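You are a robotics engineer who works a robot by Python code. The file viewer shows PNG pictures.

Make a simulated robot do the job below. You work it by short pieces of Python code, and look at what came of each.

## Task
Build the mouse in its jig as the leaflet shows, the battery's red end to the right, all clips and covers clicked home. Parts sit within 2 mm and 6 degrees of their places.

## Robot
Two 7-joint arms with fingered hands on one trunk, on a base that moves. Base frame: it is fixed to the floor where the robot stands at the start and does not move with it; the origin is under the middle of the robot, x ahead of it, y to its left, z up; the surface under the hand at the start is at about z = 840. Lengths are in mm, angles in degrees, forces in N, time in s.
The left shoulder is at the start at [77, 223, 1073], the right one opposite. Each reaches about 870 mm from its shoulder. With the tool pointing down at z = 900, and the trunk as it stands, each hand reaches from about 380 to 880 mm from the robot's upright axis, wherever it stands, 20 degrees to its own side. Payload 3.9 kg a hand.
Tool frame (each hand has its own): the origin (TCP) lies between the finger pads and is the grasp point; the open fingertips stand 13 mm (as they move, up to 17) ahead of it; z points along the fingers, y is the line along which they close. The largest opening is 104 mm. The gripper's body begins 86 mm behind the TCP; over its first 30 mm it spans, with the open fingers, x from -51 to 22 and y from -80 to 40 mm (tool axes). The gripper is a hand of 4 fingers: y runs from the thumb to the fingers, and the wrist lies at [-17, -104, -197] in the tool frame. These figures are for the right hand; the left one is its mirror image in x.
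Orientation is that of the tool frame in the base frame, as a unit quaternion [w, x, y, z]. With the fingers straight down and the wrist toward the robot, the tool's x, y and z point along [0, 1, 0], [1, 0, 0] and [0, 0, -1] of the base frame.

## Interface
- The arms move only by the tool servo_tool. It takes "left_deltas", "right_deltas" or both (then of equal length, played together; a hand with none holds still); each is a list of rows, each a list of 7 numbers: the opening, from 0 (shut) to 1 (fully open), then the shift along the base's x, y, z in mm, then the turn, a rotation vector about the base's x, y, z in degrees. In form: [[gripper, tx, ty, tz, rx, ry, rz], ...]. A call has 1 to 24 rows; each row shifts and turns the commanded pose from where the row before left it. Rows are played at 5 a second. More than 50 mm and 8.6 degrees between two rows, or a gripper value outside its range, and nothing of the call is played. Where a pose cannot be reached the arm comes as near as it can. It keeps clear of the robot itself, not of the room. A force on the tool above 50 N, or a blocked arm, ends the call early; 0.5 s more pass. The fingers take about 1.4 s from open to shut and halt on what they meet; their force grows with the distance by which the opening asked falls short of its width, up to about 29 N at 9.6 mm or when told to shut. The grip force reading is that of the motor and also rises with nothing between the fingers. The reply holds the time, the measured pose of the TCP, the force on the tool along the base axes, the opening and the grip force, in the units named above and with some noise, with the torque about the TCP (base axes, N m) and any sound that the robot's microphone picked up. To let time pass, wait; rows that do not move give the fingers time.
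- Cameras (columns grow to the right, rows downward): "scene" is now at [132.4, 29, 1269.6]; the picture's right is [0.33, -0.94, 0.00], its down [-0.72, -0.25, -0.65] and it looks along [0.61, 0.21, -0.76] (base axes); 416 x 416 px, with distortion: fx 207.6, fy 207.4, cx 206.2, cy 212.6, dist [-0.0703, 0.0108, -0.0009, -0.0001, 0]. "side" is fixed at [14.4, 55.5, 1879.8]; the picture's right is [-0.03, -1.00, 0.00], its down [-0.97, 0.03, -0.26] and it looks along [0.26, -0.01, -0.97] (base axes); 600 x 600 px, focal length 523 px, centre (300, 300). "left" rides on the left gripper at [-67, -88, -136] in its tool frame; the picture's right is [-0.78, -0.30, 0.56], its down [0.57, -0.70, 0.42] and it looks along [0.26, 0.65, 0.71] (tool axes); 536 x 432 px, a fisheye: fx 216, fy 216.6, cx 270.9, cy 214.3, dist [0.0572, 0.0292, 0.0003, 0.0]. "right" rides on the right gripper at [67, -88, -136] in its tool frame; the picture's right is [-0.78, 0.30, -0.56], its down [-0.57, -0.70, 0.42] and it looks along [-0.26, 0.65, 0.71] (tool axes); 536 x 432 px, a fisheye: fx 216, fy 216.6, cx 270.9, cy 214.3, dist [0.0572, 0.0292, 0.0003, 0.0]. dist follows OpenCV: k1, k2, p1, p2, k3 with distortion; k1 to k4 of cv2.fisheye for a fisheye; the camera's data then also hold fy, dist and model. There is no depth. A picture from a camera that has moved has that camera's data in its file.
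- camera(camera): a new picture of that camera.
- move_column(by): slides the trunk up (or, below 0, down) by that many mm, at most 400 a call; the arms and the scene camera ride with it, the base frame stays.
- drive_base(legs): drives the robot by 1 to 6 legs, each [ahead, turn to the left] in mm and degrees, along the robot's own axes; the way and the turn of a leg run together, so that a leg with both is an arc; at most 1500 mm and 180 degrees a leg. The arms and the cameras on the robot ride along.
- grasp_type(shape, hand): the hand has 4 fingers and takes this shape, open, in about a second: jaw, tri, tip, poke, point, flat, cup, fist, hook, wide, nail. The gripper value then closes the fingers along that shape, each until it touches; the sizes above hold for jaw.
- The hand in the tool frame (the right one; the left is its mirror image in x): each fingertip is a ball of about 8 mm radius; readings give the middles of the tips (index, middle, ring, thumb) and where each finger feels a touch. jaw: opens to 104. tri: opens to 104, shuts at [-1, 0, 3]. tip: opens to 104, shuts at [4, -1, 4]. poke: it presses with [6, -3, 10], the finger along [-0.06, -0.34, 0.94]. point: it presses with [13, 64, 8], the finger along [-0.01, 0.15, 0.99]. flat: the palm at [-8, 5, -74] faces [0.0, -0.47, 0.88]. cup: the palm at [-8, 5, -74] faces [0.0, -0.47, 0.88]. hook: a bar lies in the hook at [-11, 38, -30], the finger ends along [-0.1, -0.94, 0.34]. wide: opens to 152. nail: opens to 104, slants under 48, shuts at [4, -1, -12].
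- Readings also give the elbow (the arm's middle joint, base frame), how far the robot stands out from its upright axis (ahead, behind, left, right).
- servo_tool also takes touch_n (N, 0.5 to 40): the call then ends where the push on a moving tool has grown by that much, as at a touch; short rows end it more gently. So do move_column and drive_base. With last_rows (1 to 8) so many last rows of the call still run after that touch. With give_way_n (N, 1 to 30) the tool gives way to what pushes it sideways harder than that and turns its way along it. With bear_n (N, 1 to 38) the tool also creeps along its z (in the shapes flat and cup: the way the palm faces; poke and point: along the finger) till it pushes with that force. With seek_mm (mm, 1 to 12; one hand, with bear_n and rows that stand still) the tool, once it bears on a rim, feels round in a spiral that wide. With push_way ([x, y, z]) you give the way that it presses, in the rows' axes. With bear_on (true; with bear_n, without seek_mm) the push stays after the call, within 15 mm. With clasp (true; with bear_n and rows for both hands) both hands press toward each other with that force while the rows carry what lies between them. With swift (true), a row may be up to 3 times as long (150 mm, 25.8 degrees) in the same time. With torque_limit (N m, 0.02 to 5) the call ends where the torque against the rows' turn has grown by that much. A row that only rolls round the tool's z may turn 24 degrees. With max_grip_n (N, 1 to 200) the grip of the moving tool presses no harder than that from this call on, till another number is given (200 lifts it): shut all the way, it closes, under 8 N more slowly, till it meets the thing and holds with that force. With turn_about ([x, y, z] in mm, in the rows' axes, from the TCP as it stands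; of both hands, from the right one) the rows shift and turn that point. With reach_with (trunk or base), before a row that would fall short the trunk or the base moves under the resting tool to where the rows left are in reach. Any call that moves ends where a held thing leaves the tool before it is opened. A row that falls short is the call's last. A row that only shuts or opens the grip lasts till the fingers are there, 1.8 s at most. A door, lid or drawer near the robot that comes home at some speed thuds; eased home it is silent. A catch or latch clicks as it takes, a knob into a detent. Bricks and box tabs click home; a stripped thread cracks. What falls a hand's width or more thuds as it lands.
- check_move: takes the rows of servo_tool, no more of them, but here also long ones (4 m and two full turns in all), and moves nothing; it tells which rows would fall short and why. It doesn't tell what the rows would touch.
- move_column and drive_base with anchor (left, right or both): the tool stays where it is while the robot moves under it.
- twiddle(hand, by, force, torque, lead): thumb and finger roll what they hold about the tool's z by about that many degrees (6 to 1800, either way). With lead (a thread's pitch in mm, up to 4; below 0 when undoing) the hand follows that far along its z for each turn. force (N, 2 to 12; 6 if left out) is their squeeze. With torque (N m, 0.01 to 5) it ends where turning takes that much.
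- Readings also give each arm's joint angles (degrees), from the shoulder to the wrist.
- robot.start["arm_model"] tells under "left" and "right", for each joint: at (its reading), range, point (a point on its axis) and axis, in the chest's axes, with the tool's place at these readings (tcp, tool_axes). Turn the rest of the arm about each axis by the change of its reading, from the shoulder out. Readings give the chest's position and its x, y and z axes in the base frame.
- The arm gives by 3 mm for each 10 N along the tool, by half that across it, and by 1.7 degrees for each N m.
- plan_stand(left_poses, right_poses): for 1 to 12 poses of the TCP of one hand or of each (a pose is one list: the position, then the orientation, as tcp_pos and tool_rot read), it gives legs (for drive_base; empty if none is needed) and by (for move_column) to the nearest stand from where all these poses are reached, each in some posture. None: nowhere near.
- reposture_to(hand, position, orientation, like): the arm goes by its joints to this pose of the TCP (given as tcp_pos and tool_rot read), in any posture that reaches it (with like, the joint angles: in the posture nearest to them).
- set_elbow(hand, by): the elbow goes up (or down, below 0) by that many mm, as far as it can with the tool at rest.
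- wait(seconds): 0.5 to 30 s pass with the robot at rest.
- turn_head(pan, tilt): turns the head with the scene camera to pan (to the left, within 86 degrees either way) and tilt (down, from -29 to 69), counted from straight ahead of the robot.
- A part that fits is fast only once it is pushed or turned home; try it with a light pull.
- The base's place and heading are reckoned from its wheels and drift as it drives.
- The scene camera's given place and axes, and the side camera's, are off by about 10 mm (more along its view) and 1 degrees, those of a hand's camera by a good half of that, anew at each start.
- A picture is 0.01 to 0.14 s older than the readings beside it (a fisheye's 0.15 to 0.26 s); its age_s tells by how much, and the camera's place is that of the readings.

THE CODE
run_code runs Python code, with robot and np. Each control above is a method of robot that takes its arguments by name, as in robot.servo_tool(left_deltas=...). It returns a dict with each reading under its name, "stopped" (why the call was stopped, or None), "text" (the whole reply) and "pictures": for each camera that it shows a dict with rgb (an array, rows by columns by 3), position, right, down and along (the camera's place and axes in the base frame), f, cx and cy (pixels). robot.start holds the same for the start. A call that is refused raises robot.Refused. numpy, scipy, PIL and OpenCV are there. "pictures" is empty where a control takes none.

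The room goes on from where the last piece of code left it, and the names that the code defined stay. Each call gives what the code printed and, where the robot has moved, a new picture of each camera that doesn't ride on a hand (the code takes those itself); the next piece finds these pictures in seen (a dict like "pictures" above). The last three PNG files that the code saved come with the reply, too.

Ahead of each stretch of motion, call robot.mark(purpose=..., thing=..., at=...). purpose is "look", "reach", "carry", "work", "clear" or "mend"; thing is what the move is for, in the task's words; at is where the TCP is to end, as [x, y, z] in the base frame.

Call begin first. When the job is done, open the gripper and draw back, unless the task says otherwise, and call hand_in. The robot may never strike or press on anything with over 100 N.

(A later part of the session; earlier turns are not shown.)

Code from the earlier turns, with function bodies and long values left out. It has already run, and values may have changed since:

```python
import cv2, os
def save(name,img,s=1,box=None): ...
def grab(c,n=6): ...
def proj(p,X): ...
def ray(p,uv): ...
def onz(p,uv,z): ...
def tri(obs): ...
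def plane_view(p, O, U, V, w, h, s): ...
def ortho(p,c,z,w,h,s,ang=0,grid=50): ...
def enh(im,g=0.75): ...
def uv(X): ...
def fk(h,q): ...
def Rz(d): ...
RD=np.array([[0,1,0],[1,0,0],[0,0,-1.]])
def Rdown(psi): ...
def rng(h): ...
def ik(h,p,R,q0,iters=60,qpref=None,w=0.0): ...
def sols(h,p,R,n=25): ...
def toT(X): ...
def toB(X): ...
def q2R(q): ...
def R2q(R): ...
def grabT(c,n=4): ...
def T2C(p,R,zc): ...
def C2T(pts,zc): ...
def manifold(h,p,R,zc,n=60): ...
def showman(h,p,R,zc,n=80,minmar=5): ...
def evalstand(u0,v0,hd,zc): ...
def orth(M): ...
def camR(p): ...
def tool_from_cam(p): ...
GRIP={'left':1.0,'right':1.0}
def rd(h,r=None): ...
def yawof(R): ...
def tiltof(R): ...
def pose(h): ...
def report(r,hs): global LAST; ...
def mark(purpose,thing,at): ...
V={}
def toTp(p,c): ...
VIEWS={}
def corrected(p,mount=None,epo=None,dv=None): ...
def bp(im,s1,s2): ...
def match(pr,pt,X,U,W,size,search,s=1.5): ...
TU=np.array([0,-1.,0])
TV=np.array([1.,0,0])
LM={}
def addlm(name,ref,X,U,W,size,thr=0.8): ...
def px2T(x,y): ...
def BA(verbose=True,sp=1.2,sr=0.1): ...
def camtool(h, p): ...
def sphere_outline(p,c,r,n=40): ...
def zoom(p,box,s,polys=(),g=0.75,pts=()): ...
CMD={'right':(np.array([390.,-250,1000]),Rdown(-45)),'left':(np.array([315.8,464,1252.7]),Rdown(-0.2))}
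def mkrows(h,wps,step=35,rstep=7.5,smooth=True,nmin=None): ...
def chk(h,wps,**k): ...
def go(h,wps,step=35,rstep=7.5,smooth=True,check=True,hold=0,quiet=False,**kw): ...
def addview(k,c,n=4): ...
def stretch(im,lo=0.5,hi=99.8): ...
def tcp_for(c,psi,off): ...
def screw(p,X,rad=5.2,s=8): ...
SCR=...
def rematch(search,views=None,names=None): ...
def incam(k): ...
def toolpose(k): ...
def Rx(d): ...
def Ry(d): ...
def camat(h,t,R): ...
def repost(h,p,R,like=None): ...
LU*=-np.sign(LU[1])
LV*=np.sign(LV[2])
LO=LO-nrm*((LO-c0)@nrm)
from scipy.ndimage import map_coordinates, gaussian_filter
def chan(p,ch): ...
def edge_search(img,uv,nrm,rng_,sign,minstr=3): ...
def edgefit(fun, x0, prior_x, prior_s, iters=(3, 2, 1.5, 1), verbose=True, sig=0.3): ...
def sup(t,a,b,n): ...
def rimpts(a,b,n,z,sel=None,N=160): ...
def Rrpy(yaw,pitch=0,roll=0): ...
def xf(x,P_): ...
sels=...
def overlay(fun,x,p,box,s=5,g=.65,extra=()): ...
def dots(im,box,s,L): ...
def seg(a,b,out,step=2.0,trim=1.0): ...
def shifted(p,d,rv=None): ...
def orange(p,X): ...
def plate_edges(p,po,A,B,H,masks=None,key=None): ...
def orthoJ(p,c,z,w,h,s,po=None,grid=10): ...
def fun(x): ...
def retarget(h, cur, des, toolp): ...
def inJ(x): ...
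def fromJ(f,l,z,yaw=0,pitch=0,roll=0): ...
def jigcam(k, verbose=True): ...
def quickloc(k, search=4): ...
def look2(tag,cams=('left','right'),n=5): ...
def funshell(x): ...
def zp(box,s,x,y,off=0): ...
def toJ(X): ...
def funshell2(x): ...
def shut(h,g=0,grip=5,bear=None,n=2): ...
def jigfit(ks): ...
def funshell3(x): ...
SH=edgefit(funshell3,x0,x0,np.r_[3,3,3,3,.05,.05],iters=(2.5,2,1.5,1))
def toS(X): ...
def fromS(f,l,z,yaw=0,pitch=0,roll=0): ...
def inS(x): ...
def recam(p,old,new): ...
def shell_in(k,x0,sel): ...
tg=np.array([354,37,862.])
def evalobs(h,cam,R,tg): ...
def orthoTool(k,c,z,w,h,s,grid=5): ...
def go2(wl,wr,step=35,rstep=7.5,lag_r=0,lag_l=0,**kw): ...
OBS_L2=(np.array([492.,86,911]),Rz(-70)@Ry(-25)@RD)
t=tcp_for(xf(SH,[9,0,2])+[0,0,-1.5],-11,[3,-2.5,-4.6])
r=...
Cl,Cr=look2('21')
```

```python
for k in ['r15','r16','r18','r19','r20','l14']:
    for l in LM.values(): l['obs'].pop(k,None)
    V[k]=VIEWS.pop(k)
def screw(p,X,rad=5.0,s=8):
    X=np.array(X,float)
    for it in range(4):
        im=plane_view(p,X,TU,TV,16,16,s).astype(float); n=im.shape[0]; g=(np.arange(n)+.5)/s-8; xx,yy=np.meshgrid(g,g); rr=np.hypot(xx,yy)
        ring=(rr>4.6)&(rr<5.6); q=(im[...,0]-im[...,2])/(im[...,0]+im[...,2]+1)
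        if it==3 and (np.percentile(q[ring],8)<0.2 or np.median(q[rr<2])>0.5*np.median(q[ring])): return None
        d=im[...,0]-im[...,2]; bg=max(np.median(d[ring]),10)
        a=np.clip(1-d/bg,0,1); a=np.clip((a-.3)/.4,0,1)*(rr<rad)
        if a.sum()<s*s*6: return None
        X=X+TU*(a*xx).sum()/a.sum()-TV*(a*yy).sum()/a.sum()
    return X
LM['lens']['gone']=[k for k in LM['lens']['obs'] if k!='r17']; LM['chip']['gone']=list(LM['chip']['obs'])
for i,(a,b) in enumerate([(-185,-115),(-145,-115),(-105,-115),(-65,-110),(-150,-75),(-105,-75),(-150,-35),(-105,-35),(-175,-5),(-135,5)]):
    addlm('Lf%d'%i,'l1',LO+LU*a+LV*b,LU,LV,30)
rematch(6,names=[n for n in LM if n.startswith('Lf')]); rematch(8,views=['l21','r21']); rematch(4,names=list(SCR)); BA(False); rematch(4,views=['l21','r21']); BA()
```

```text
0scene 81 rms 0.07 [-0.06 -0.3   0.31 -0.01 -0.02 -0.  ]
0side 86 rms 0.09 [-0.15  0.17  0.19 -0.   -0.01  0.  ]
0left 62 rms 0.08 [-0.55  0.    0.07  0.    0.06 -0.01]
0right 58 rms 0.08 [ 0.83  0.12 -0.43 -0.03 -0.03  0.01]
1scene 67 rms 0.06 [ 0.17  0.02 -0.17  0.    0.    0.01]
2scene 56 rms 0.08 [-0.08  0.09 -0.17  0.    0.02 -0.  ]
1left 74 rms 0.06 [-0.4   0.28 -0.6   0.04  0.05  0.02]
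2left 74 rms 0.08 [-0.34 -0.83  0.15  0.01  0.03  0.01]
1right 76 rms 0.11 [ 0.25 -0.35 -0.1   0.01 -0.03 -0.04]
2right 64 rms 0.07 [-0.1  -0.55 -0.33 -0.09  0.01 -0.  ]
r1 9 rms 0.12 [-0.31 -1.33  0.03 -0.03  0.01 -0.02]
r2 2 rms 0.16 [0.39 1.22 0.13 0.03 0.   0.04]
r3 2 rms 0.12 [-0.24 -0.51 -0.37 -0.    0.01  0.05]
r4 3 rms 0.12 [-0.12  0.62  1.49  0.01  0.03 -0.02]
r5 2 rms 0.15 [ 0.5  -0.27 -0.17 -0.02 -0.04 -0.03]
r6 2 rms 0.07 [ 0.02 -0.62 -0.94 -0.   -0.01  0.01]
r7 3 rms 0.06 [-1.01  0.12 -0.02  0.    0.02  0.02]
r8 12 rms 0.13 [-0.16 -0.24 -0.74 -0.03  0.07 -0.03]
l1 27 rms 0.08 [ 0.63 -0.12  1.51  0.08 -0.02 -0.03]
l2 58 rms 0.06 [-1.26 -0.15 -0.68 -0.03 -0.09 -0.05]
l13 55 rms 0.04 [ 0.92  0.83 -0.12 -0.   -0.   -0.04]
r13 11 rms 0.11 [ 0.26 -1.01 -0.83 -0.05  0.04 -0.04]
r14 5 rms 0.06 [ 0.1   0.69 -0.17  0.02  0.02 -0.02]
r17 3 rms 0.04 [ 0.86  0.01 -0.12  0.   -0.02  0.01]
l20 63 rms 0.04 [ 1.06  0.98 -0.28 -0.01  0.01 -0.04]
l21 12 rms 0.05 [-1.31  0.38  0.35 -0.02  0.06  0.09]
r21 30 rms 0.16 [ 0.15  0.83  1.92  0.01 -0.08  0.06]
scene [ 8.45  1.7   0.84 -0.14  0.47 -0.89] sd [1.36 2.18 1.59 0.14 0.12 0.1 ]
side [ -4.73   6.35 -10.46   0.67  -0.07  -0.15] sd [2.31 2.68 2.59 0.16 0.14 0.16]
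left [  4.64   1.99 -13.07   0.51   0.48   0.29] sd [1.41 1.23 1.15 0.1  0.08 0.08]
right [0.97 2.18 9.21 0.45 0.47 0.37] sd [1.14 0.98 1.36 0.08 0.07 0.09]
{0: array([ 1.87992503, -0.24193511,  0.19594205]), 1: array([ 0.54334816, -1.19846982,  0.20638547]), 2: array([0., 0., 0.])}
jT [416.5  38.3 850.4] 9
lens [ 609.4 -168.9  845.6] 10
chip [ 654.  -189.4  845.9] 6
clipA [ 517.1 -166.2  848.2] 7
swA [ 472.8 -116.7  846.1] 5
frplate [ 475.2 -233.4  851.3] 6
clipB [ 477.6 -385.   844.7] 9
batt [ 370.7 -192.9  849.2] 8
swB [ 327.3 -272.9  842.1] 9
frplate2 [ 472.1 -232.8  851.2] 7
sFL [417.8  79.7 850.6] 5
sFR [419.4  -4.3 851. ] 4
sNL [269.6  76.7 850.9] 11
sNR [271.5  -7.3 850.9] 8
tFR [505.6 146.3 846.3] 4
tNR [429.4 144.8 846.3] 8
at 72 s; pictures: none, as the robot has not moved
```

```python
xj=jigfit(['l20','l21','r21','r13','r8','0right','0left','0side']); print(np.round(xj,2))
J=np.r_[xj[:4],0,0]; PL=dict(A=xj[4],B=xj[5],H=xj[6])
Cl=jigcam('l20'); Cr=jigcam('r13')
x0=fromJ(0,0,2,-.5); SH=edgefit(funshell3,x0,x0,np.r_[3,3,3,3,.02,.02],iters=(2.5,2,1.5,1),verbose=False); print(SH,inJ(SH))
Cl20=Cl; Cr13=Cr
C3=shell_in('r3',np.array([393.8,-336.6,841,180,0,0]),sels['r3'])
def bright(p,X):
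    uv_=proj(p,X); return map_coordinates(p['rgb'].astype(float).mean(2),[uv_[:,1],uv_[:,0]],order=1,cval=0)
def rim_edges(p,po,masks,zr=11):
    A=[xf(po,w) for w in rimpts(60.1,29.15,3.56,zr)]; B=[xf(po,w) for w in rimpts(57.1,26.15,3.6,zr)]
    if 'rim' not in masks:
        mid=(A[0]+B[0])/2; n=A[1]-A[0]; bm=bright(p,mid); q,_=orange(p,mid); cam=p['position']-mid
        qo,bo=orange(p,A[0]+n*3); far=(cam*n).sum(1)<0
        ok=(np.abs(q)<.12)&(bm>70)
        masks['rim']=(ok&far&(qo>.25), ok&~far&(bm>bright(p,A[0]+n*2.5)+8), ok&(bm>bright(p,B[0]-n*2.5)+12))
    m=masks['rim']; out=[]
    for mm,E,ch,sg in [(m[0],A,'o',1),(m[1],A,'y',-1),(m[2],B,'y',1)]:
        if mm.sum()>3: out.append((p,*[w[mm] for w in E],ch,sg))
    return out
def shellcam(k,verbose=True,rim=True):
    p=corrected(VIEWS[k]); x=np.zeros(6)
    for rep in range(2):
        masks={}
        def fun(x):
            q=shifted(p,x[:3],x[3:6]); return plate_edges(q,J,PL['A'],PL['B'],PL['H'],masks,k)+(rim_edges(q,SH,masks) if rim else [])
        x=edgefit(fun,x,np.zeros(6),np.r_[[.8]*3,[.05]*3],iters=(2.5,1.5) if rep==0 else (1.2,1),verbose=False)
    if verbose: print(k,'tie',np.round(x,2),[len(e[1]) for e in fun(x)])
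    return shifted(p,x[:3],x[3:6])
Cl=shellcam('l21'); Cr=shellcam('r21')
def sideS(p,l,c,w,h,s,grid=5,axis='f',g=.55):
    R=Rrpy(*SH[3:6])
    if axis=='f': O=xf(SH,[c[0],l,c[1]]); U=-R[:,0]
    else: O=xf(SH,[l,c[0],c[1]]); U=-R[:,1]
    im=enh(plane_view(p,O,U,R[:,2],w,h,s),g).copy()
    for z in np.arange(np.ceil((c[1]-h/2)/grid)*grid,c[1]+h/2,grid):
        r_=int(round((c[1]+h/2-z)*s-.5)); cv2.putText(im,'%g'%z,(2,r_+4),0,.4,(255,255,0),1)
        for x in np.arange(np.ceil((c[0]-w/2)/grid)*grid,c[0]+w/2,grid):
            q=int(round((c[0]+w/2-x)*s-.5)); cv2.drawMarker(im,(q,r_),(255,255,0),cv2.MARKER_CROSS,5,1); cv2.putText(im,'%g'%x,(q-8,12),0,.4,(255,255,0),1)
    return im
save('a.png',sideS(Cl,7,(15,35),130,75,11))
def boxlines(p,po,lo,hi):
    c=np.array([[x,y,z] for x in (lo[0],hi[0]) for y in (lo[1],hi[1]) for z in (lo[2],hi[2])]); u=proj(p,xf(po,c))
    return [u[[1,3,7,5,1]],u[[0,2,6,4,0]],u[[0,1]],u[[2,3]],u[[4,5]],u[[6,7]]]
def wire(p,L,col=(0,255,0)): return [(w,col) for a in L for w in boxlines(p,*a)]
FE=[(SH,(31,5.5,2),(42,8.5,19)),(SH,(31,-8.5,2),(42,-5.5,19)),(SH,(0.7,-7.3,2),(17.3,7.3,3)),(SH,(-15,-15,2),(-13.5,15,7))]
save('b.png',np.hstack([zoom(Cl20,(405,165,480,230),11,wire(Cl20,FE),.6),zoom(Cl,(385,180,460,245),11,wire(Cl,FE),.55)]))
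```

```text
[344.72  36.39 848.27   1.22  81.75  49.59   4.29  -0.15   0.36   0.27  -0.12  -0.47   0.27   0.13   0.11  -0.16   0.13  -0.11  -0.11   0.15   0.05  -0.08   0.21  -0.14   0.02   0.01   0.17  -0.16
  -0.36   0.03  -0.05]
l20 jig tie [-0.18  0.41  0.37 -0.    0.01  0.01] [32, 21, 40, 33]
r13 jig tie [ 0.13 -0.08 -0.16 -0.   -0.    0.  ] [40, 38, 12]
[344.58737017  36.47946844 850.01294274   0.64839849   0.00331115   0.00821376] [-0.13  0.09  1.74 -0.58  0.    0.01]
r3 [ 393.72 -336.77  841.53  180.02    0.01   -0.  ]
l21 tie [-0.03  0.83  0.12  0.   -0.01 -0.03] [38, 7, 36, 8, 36, 66, 102]
r21 tie [ 0.01  0.41 -0.29 -0.03 -0.03 -0.02] [22, 16, 40, 16, 31, 67, 102]
at 72 s; pictures: a.png, b.png
```

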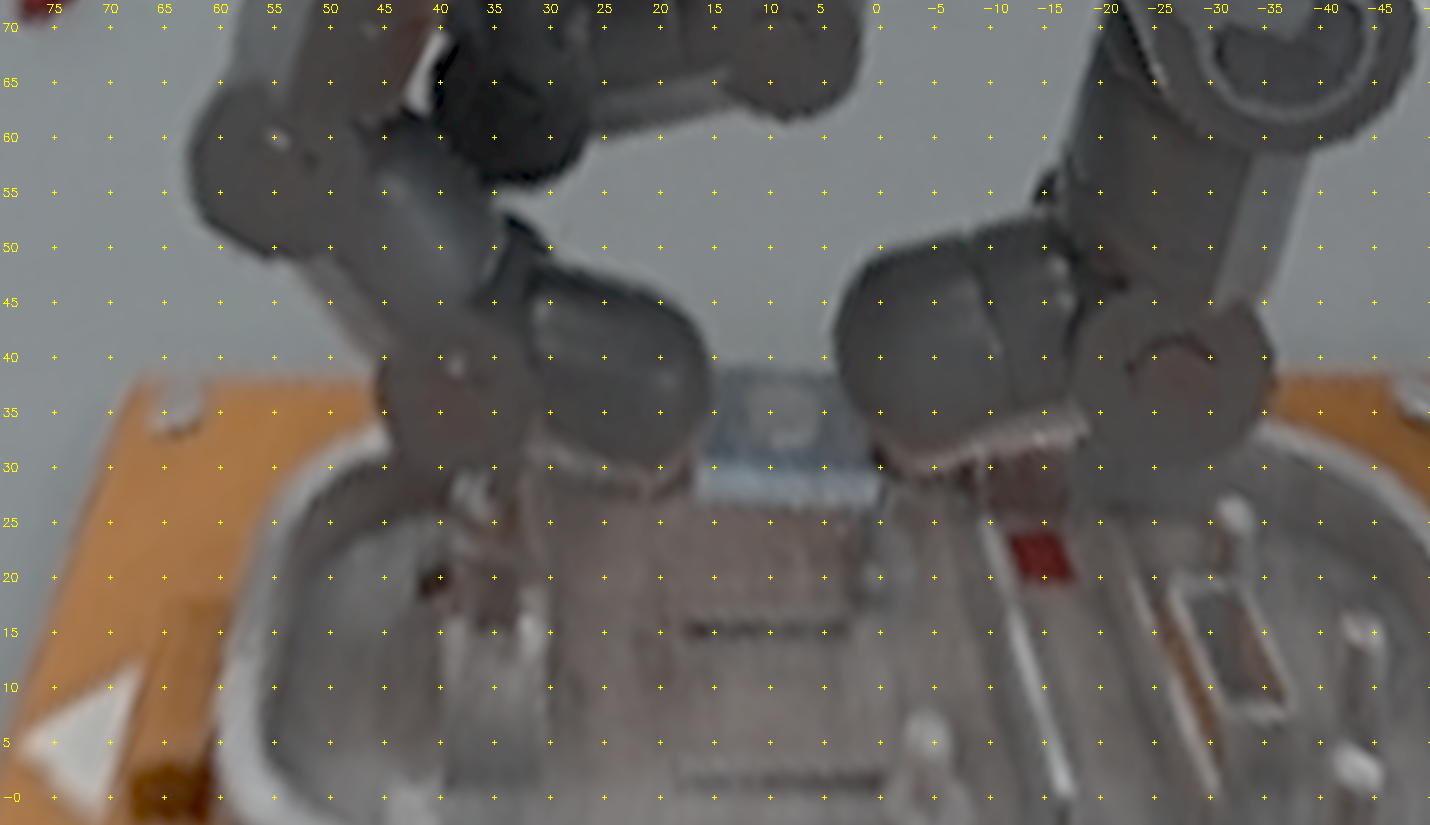

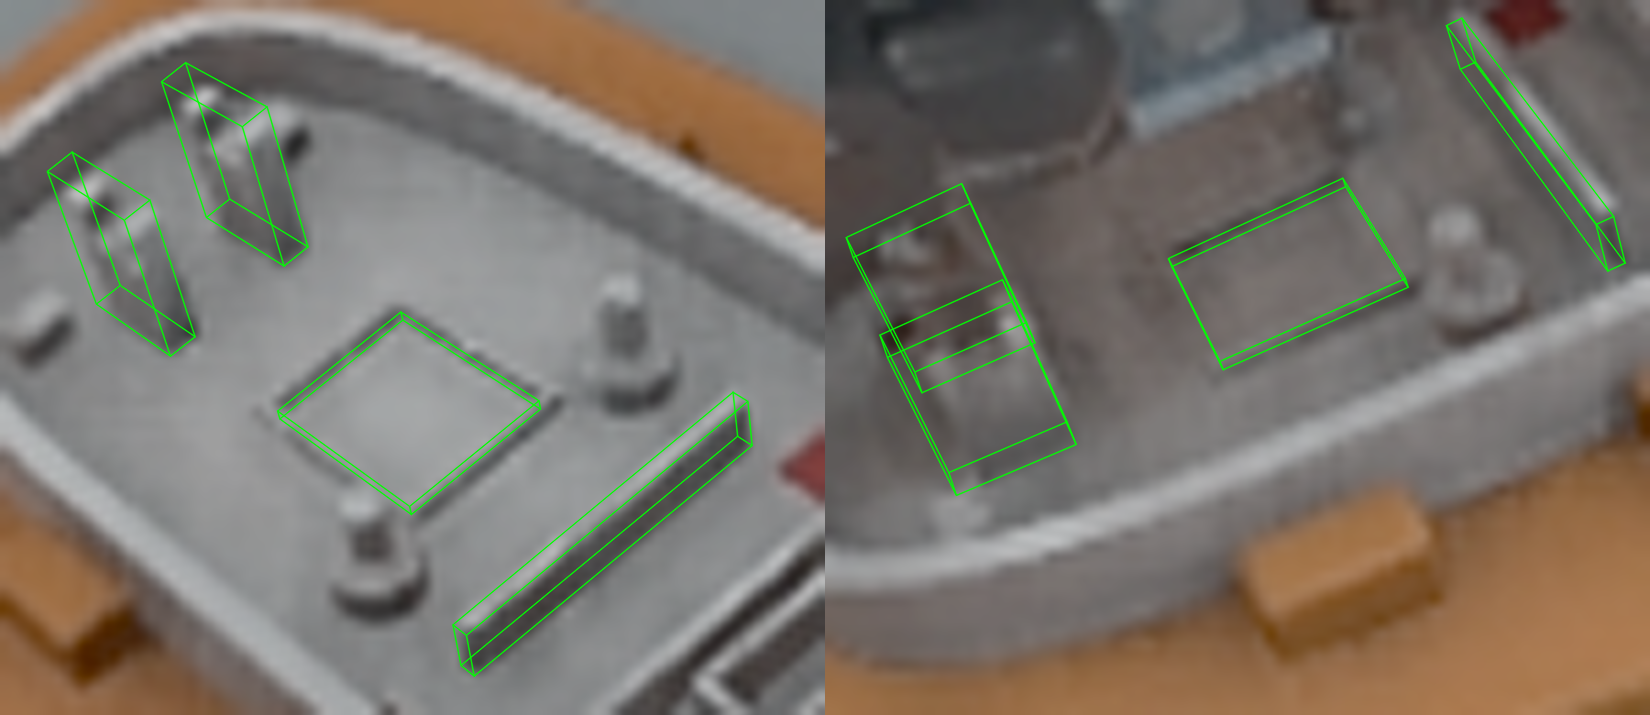

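```python
def chan(p,ch):
    im=p['rgb'].astype(float)
    if callable(ch): return ch(im)
    R,G,B=im[...,0],im[...,1],im[...,2]
    return {'y':lambda:im.mean(2),'o':lambda:R-B,'g':lambda:G-(R+B)/2,'b':lambda:B,'r':lambda:R-G,'t':lambda:(G+B)/2-R,'c':lambda:B-R,'p':lambda:(R+B)/2-G,'w':lambda:(R+G)/2-B}[ch]()
def boxedge(p,po,half,h,name,ch,sg,rng_=(0.12,0.88),n=8,z0=0):
    # name: two letters of F(ront) B(ack) L R T(op) U(nder); outward = away from the box centre in the picture
    a,b=half; ax={'F':(0,a),'B':(0,-a),'L':(1,b),'R':(1,-b),'T':(2,h),'U':(2,z0)}
    lo=np.array([-a,-b,z0],float); hi=np.array([a,b,h],float); free=[0,1,2]; o=np.zeros(3)
    for c in name[:2]:
        i,v=ax[c]; lo[i]=hi[i]=v; free.remove(i)
    X=lo+(hi-lo)*np.linspace(*rng_,n)[:,None]; t=np.zeros(3); t[free[0]]=1
    cen=np.array([0,0,(h+z0)/2]) if len(name)<3 else np.array([0,0,h])   # a third letter: seen from the top face's middle
    o=X-cen; o[:,free[0]]=0; o/=np.linalg.norm(o,axis=1,keepdims=True)
    return (p,xf(po,X),xf(po,X+o*.5),xf(po,X+t),ch,sg)
def funlens(x):
    po=x[:6]; hf=(x[6],x[7]); h=x[8]
    return [boxedge(Cl,po,hf,h,'LU','y',-1),boxedge(Cl,po,hf,h,'LTt','y',1),boxedge(Cl,po,hf,h,'RT','c',-1,(.2,.75)),boxedge(Cl,po,hf,h,'FL','y',-1,(.3,.7),3),boxedge(Cl,po,hf,h,'BL','y',-1,(.3,.7),3),
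            boxedge(Cr,po,hf,h,'LU','y',-1),boxedge(Cr,po,hf,h,'LTt','y',1),boxedge(Cr,po,hf,h,'RT','c',-1,(.55,.9),4),boxedge(Cr,po,hf,h,'FT','c',-1,(.75,.92),3),boxedge(Cr,po,hf,h,'FT','c',-1,(.05,.2),2),boxedge(Cr,po,hf,h,'BL','y',-1,(.3,.7),3)]
x0=np.r_[fromS(8.5,0,27),8,7,3]
xl=edgefit(funlens,x0,x0,np.r_[3,3,3,5,5,5,.3,.3,.3],iters=(2,1.5,1.2,1)); print(inS(xl))
def show2(fun,x,X,half=22,s=16,g=.55,extra=lambda p:[]):
    ims=[]
    for p in (Cl,Cr):
        c=np.round(proj(p,X)).astype(int); box=np.array([c[0]-half,c[1]-half,c[0]+half,c[1]+half]); ims.append(overlay(fun,x,p,box,s,g,extra(p)))
    return np.hstack(ims)
save('a.png',show2(funlens,xl,xl[:3]))
```

```text
x [352.89  37.26 876.99  -0.96  -0.89   1.55   8.11   6.97   2.88] 
sd [0.23 0.2  0.31 1.23 1.87 2.35 0.15 0.2  0.18]
edges [(8, 8, 0.14), (8, 8, 0.11), (0, 8, None), (3, 3, 0.24), (3, 3, 0.1), (8, 8, 0.12), (8, 8, 0.14), (4, 4, 0.15), (3, 3, 0.82), (2, 2, 0.13), (3, 3, 0.13)]
[ 8.31  0.69 26.98 -1.61 -0.89  1.55]
at 72 s; pictures: a.png
```

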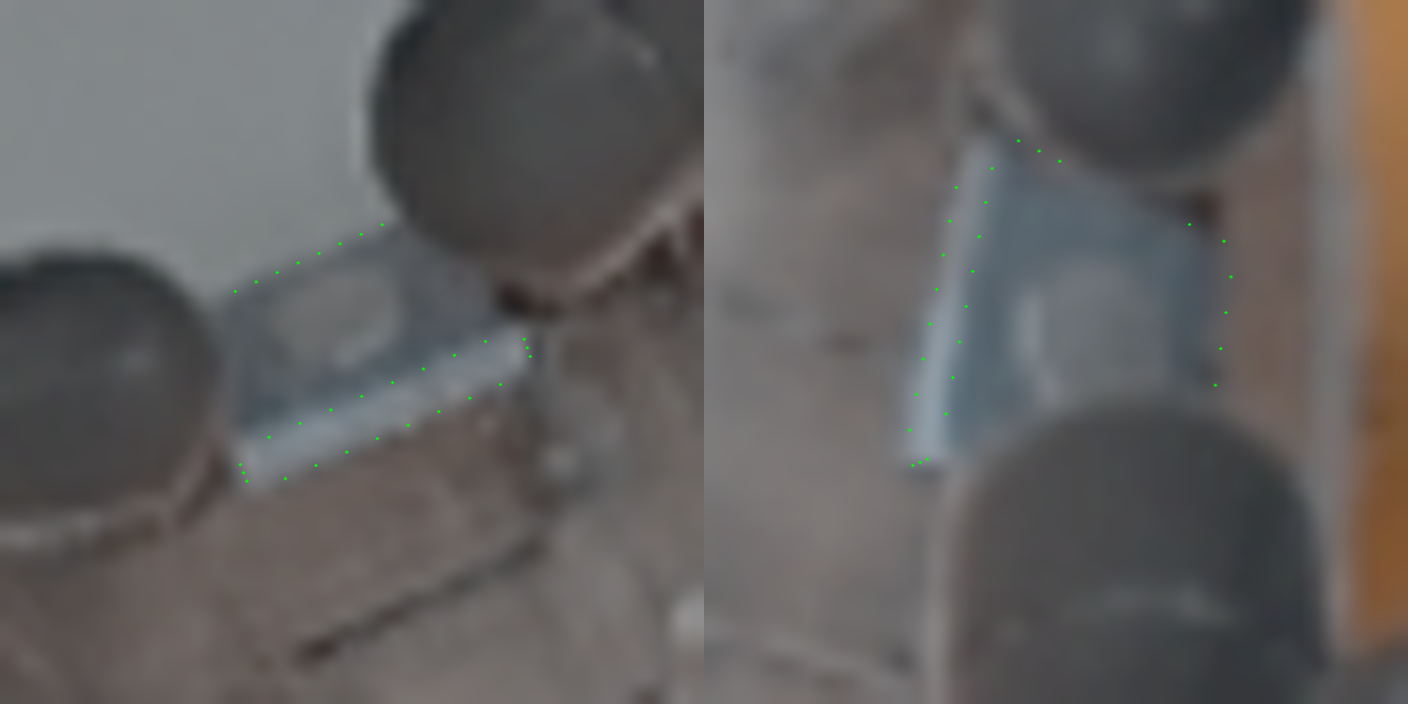

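```python
def toolfrom(p):
    t=camtool(p['cam'],p); R=camR(p)@camR(t).T; return p['position']-R@t['position'],R
def look2(tag,cams=('left','right'),n=6,rim=True):
    out=[]
    for c in cams:
        k=c[0]+tag; addview(k,c,n); quickloc(k); out.append(shellcam(k,rim=rim)); retire(k)
    return out
def retire(k):
    for l in LM.values(): l['obs'].pop(k,None)
    V[k]=VIEWS.pop(k)
cur=xl[:6].copy(); cur[4:6]=0
pn,Rn=retarget('right',cur,fromS(9.1,0,19,-0.3,-6,0),toolfrom(Cr)[0])
mark('carry','lens',pn-[0,0,7])
r=go('right',[(pn,Rn,None,4),(pn-[0,0,10],None,None,1.5)],smooth=False,touch_n=1.5,max_grip_n=3)
Cl,Cr=look2('22')
t,R=toolfrom(Cr); print(toS(t))
x0=np.r_[t+R@[3.2,-2.8,-4.6],SH[3],-6,0,8.05,7,2.9]
xl=edgefit(funlens,x0,x0,np.r_[3,3,3,5,3,3,.1,.1,.1],iters=(3,2,1.5,1.2,1)); print(inS(xl))
save('a.png',show2(funlens,xl,xl[:3],32,12,extra=lambda p:wire(p,[FE[2]],(255,0,0))))
```

```text
right t=74.9 p=[357.6  32.3 856.7] cam-p=[355.4  33.1 856.3] yaw -9.7 tilt [5.87 0.  ] F=[-1.1  0.3  0. ] M=[-0.01 -0.05 -0.06] w=9.4 gf=3.3 q [ 34  58 -67 135   9 -87  92] elb [ 106 -293 1032] chest z 1160.0
  >> right_touch: [[3.6, 5.3, -4.6], -, -, [5.6, -10.7, -5.3]]
  >> right joints allow a turn about the tool's z of: [30.0, -270.0]
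  >> stopped in row 9 (right hand): the force on the tool changed by as much as was asked; the commanded pose now lies on the row's line, as far along as the tool got
  STOPPED: stopped in row 9 (right hand): the force on the tool changed by as much as was asked; the commanded pose now lies on the row's line, as far along as the tool got
   cmd [357.6  32.3 856.7] out [434.0, 506.0]
l22 dv [-0.94  0.09  0.04 -0.01  0.06  0.07] 11 ['sFL', 'tNR']
l22 tie [-0.14  0.59  0.29  0.   -0.05 -0.05] [38, 9, 36, 35, 66, 103]
r22 dv [ 0.77  0.48  0.21  0.03 -0.05 -0.04] 32 ['sNL', 'sNR', 'tNR']
r22 tie [-0.1   0.21 -0.38 -0.02 -0.08 -0.08] [21, 18, 40, 11, 27, 70, 101]
[11.58 -2.94  6.35]
x [353.48  35.76 861.36  -0.31  -4.34  -2.74   8.02   7.02   2.94] 
sd [0.21 0.21 0.24 1.12 1.59 1.34 0.08 0.09 0.09]
edges [(8, 8, 0.03), (8, 8, 0.12), (7, 8, 0.24), (3, 3, 0.1), (3, 3, 0.25), (8, 8, 0.25), (8, 8, 0.14), (3, 4, 0.77), (3, 3, 0.29), (1, 2, 0.05), (3, 3, 0.1)]
[ 8.88 -0.82 11.35 -0.96 -4.34 -2.74]
at 75 s; pictures: scene, side, a.png
```

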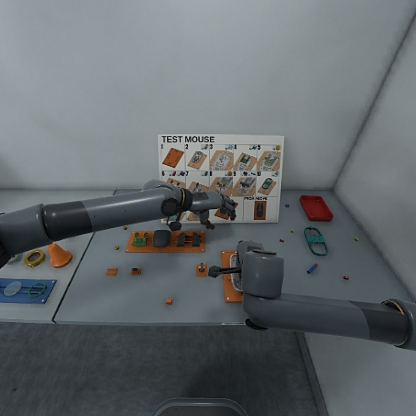

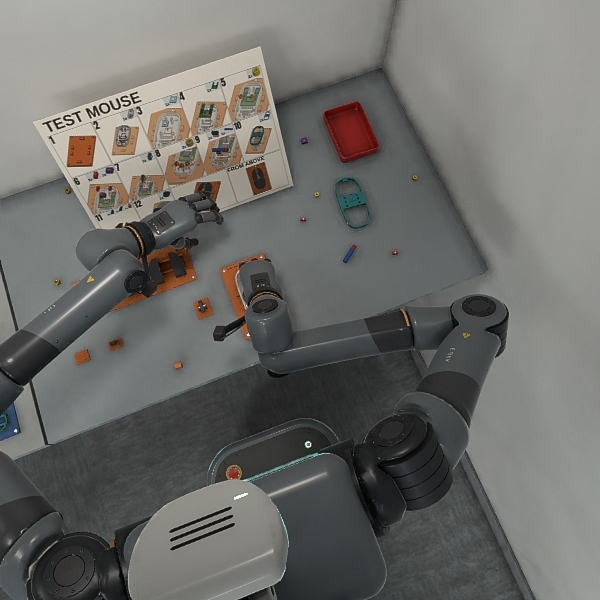

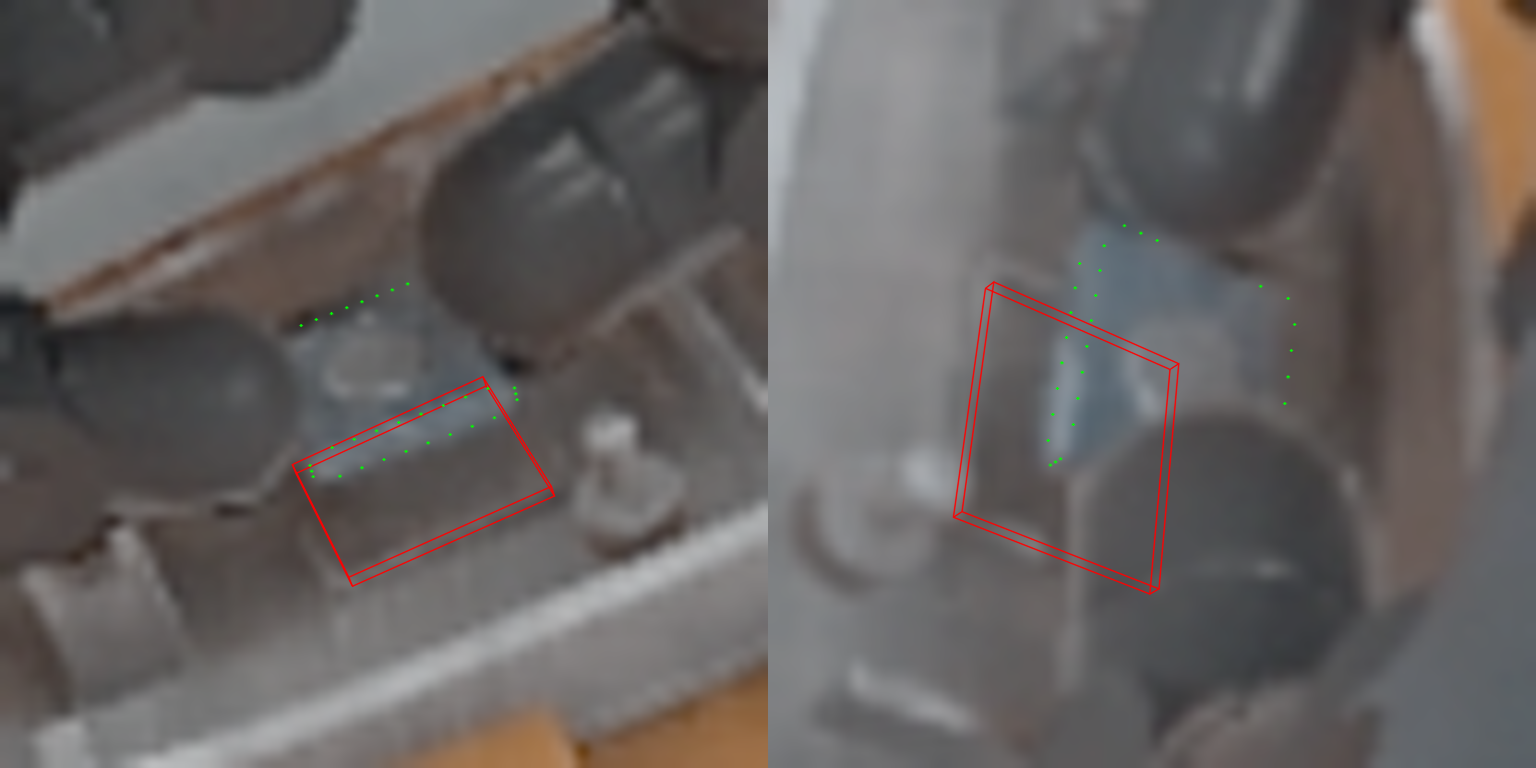

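```python
c,Rc=CMD['right']
r=go('right',[(c+[0.2,0.9,0.2],Rz(0.6)@Rc)],smooth=False,hold=1)
Cl,Cr=look2('23')
x0=xl.copy(); x0[1]+=.8
xl=edgefit(funlens,x0,x0,np.r_[3,3,3,5,2,2,.1,.1,.1],iters=(2,1.5,1.2,1)); print(inS(xl),toS(toolfrom(Cr)[0]))
save('a.png',show2(funlens,xl,xl[:3],32,12,extra=lambda p:wire(p,[FE[2]],(255,0,0))))
```

```text
right t=75.3 p=[357.3  33.6 857. ] cam-p=[356.4  35.4 858. ] yaw -9.2 tilt [5.92 0.02] F=[ 0.2 -0.6  0.9] M=[-0.   -0.03  0.01] w=9.4 gf=3.0 q [ 34  58 -67 135   9 -87  92] elb [ 103 -293 1035] chest z 1160.0
  >> right_touch: [[5.4, 7.6, -5.4], -, -, [4.5, -10.3, -5.1]]
  >> right joints allow a turn about the tool's z of: [70.0, -270.0]
   cmd [357.8  33.2 856.9] out [434.0, 506.0]
l23 dv [-1.05  0.09  0.14 -0.01  0.06  0.07] 11 ['sFL', 'tNR']
l23 tie [-0.27  0.63  0.37  0.   -0.07 -0.07] [38, 8, 36, 35, 66, 101]
r23 dv [ 0.38 -1.47 -1.53  0.08 -0.05 -0.41] 31 ['sNL', 'sNR', 'tNR']
r23 tie [-0.21  0.45 -0.17 -0.02 -0.08 -0.1 ] [21, 17, 40, 11, 27, 70, 101]
x [353.58  35.87 861.25   0.11  -4.23  -2.01   8.01   7.     2.95] 
sd [0.22 0.22 0.23 1.12 1.35 1.12 0.09 0.09 0.09]
edges [(8, 8, 0.02), (8, 8, 0.16), (8, 8, 0.25), (3, 3, 0.11), (3, 3, 0.25), (8, 8, 0.24), (7, 8, 0.11), (3, 4, 0.76), (3, 3, 0.23), (1, 2, 0.01), (3, 3, 0.25)]
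[ 8.98 -0.71 11.24 -0.53 -4.23 -2.01] [11.54 -2.89  6.37]
at 75 s; pictures: scene, side, a.png
```

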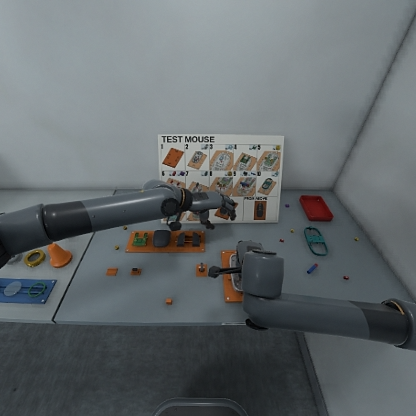

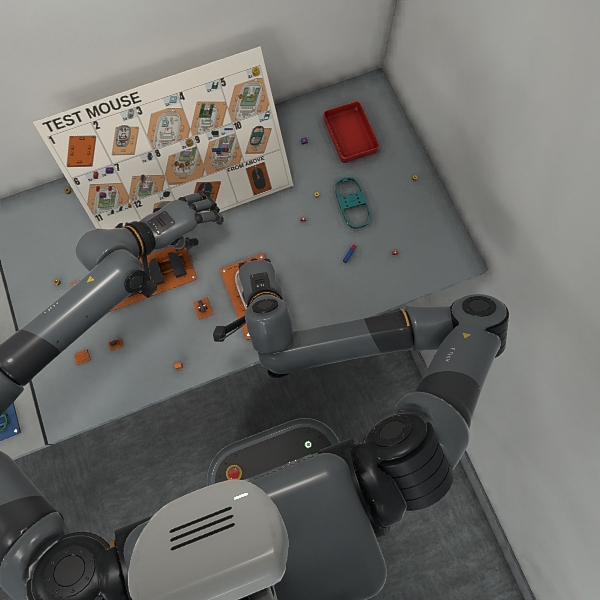

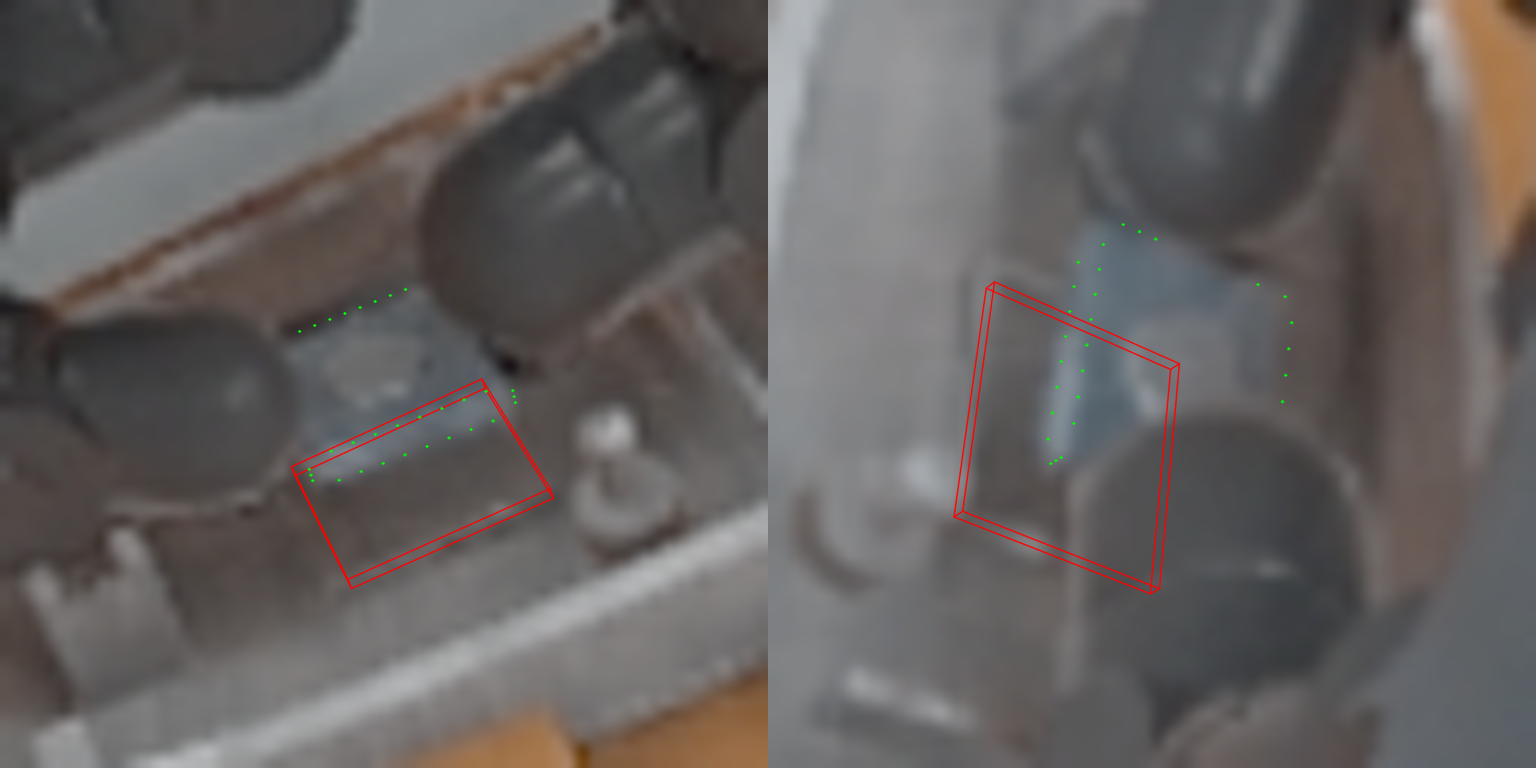

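```python
r=robot.wait(seconds=0.5); report(r,['right'])
Cl,Cr=look2('24')
x0=xl.copy()
xl=edgefit(funlens,x0,x0,np.r_[3,3,3,5,2,2,.1,.1,.1],iters=(2,1.5,1.2,1)); print(inS(xl),toS(toolfrom(Cr)[0]),Cr['age_s'])
save('a.png',show2(funlens,xl,xl[:3],32,12,extra=lambda p:wire(p,[FE[2]],(255,0,0))))
```

```text
right t=75.8 p=[357.3  33.7 857.1] cam-p=[356.4  35.4 858. ] yaw -9.2 tilt [5.92 0.03] F=[-0.2 -0.3  0.2] M=[ 0.02  0.02 -0.02] w=9.4 gf=2.7 q [ 34  58 -67 135   9 -87  92] elb [ 103 -293 1035] chest z 1160.0
  >> left_mean force: [-0.48, -0.19, -0.47]
  >> right_mean force: [-0.23, 0.15, 0.36]
  >> right_touch: [[4.2, 7.0, -4.7], -, -, [4.3, -10.9, -5.5]]
l24 dv [-1.07  0.1   0.18 -0.01  0.06  0.07] 11 ['sFL', 'tNR']
l24 tie [-0.56  0.91  0.57  0.01 -0.12 -0.09] [38, 6, 36, 3, 33, 66, 98]
r24 dv [-0.03 -0.76 -1.28  0.04  0.01 -0.03] 31 ['sNL', 'sNR', 'tNR']
r24 tie [-0.18  0.13 -0.81 -0.02 -0.1  -0.08] [21, 17, 40, 11, 25, 70, 97]
x [352.88  37.55 861.57   0.17  -5.03  -0.35   7.97   6.96   2.96] 
sd [0.24 0.19 0.23 1.06 1.34 1.1  0.09 0.09 0.09]
edges [(8, 8, 0.1), (8, 8, 0.14), (8, 8, 0.27), (3, 3, 0.03), (3, 3, 0.7), (7, 8, 0.12), (8, 8, 0.12), (4, 4, 0.44), (3, 3, 0.24), (1, 2, 0.16), (3, 3, 0.03)]
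[ 8.31  0.97 11.56 -0.48 -5.03 -0.35] [11.61 -2.01  6.05] 0.167
at 76 s; pictures: scene, side, a.png
```

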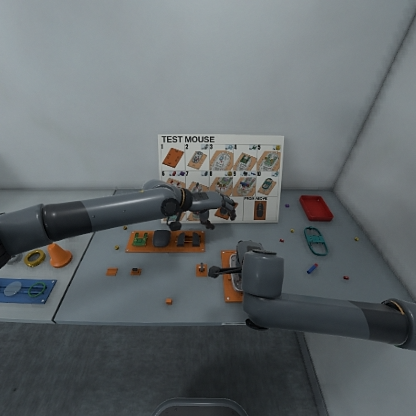

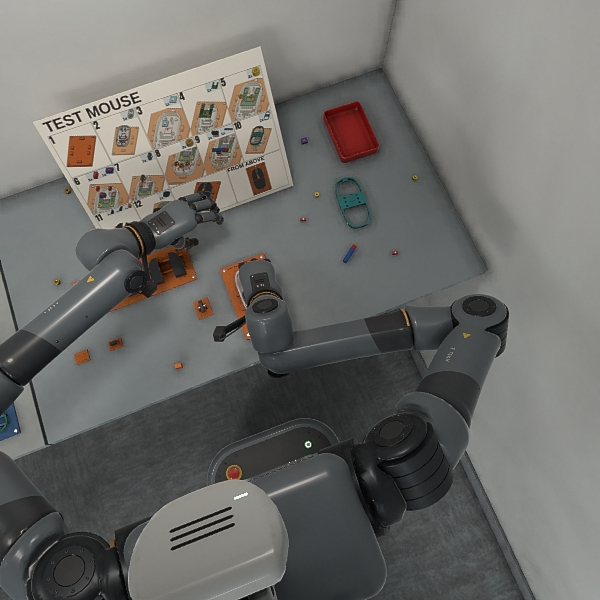

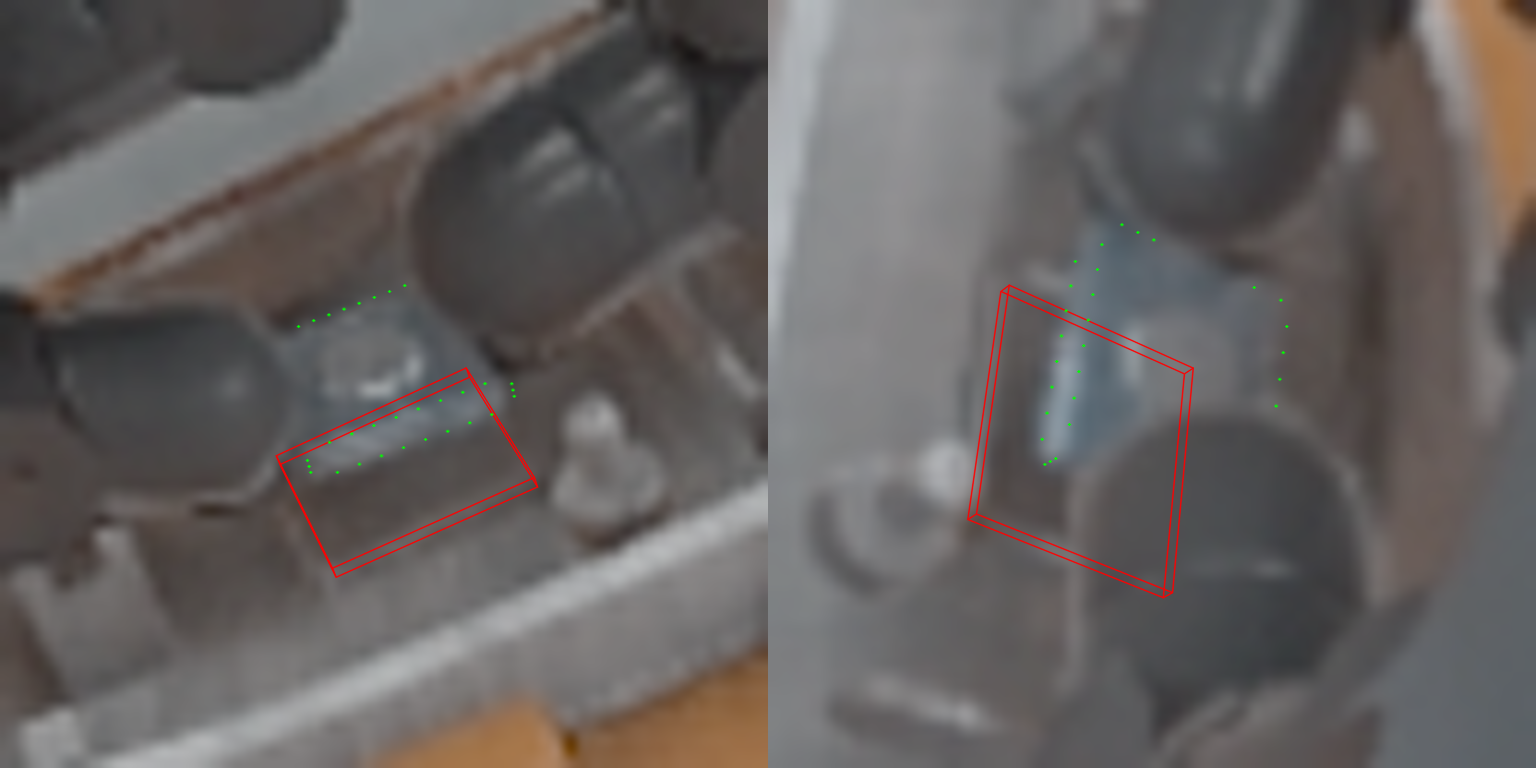

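```python
c,Rc=CMD['right']
mark('clear','lens',c+[0,0,35])
r=go('right',[(c,None,0.15),(c,None,0.17),(c,None,0.17),(c+[0,0,10],None,0.17,5),(c+[0,-8,38],Rdown(-5),0.2,14)],smooth=False,hold=2)
def tie2(kl,kr,verbose=True,upd=True):
    global SH
    ps=[corrected(VIEWS[k]) for k in (kl,kr)]; x=np.r_[np.zeros(12),SH[0],SH[1],SH[3]]; x0=x.copy()
    for rep in range(2):
        masks=[{},{}]
        def fun(x):
            out=[]; sh=np.r_[x[12:14],SH[2],x[14],0,0]
            for i,p in enumerate(ps):
                q=shifted(p,x[6*i:6*i+3],x[6*i+3:6*i+6]); out+=plate_edges(q,J,PL['A'],PL['B'],PL['H'],masks[i],'k')+(rim_edges(q,sh,masks[i]) if upd else [])
            return out
        x=edgefit(fun,x,x0,np.r_[[.8]*3,[.04]*3,[.8]*3,[.04]*3,.7,.7,.7],iters=(2.5,1.5) if rep==0 else (1.2,1),verbose=False)
    if upd: SH=np.r_[x[12:14],SH[2],x[14],0,0]
    if verbose: print('tie',np.round(x[:12],2),'shell',inJ(SH)[:4])
    return [shifted(p,x[6*i:6*i+3],x[6*i+3:6*i+6]) for i,p in enumerate(ps)]
def look2(tag,n=6,upd=True):
    for c in ('left','right'): addview(c[0]+tag,c,n); quickloc(c[0]+tag)
    out=tie2('l'+tag,'r'+tag,upd=upd)
    for c in 'lr': retire(c+tag)
    return out
Cl,Cr=look2('25')
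save('a.png',show2(None,None,xf(SH,[9,0,3]),24,16,extra=lambda p:[]))
save('b.png',np.hstack([orthoJ(c,(9,0),5,36,36,20,SH,5) for c in (Cl,Cr)]))
```

```text
right t=78.4 p=[354.7  25.9 893.9] cam-p=[355.   28.  893.9] yaw -5.0 tilt [-0.11  0.33] F=[ 0.6  0.1 -0.2] M=[0.02 0.02 0.02] w=21.5 gf=0.0 q [ 37  62 -58 139  25 -87  84] elb [ 108 -302 1060] chest z 1160.0
  >> left_mean force: [0.3, -0.05, 0.13]
  >> right_mean force: [0.38, -0.43, 0.27]
  >> right joints allow a turn about the tool's z of: [80.0, -260.0]
   cmd [357.8  25.2 894.9] out [434.0, 518.0]
l25 dv [-1.03  0.08  0.16 -0.02  0.06  0.07] 11 ['sFL', 'tNR']
r25 dv [-0.32 -0.79  0.11  0.02  0.02  0.05] 35 ['batt', 'swB', 'sFL', 'sNL', 'sNR', 'tNR']
tie [-0.02  0.3   0.12  0.01  0.01 -0.01  0.12 -0.16  0.11  0.01 -0.   -0.01] shell [ 0.48 -0.27  1.74  0.83]
at 78 s; pictures: scene, side, a.png, b.png
```

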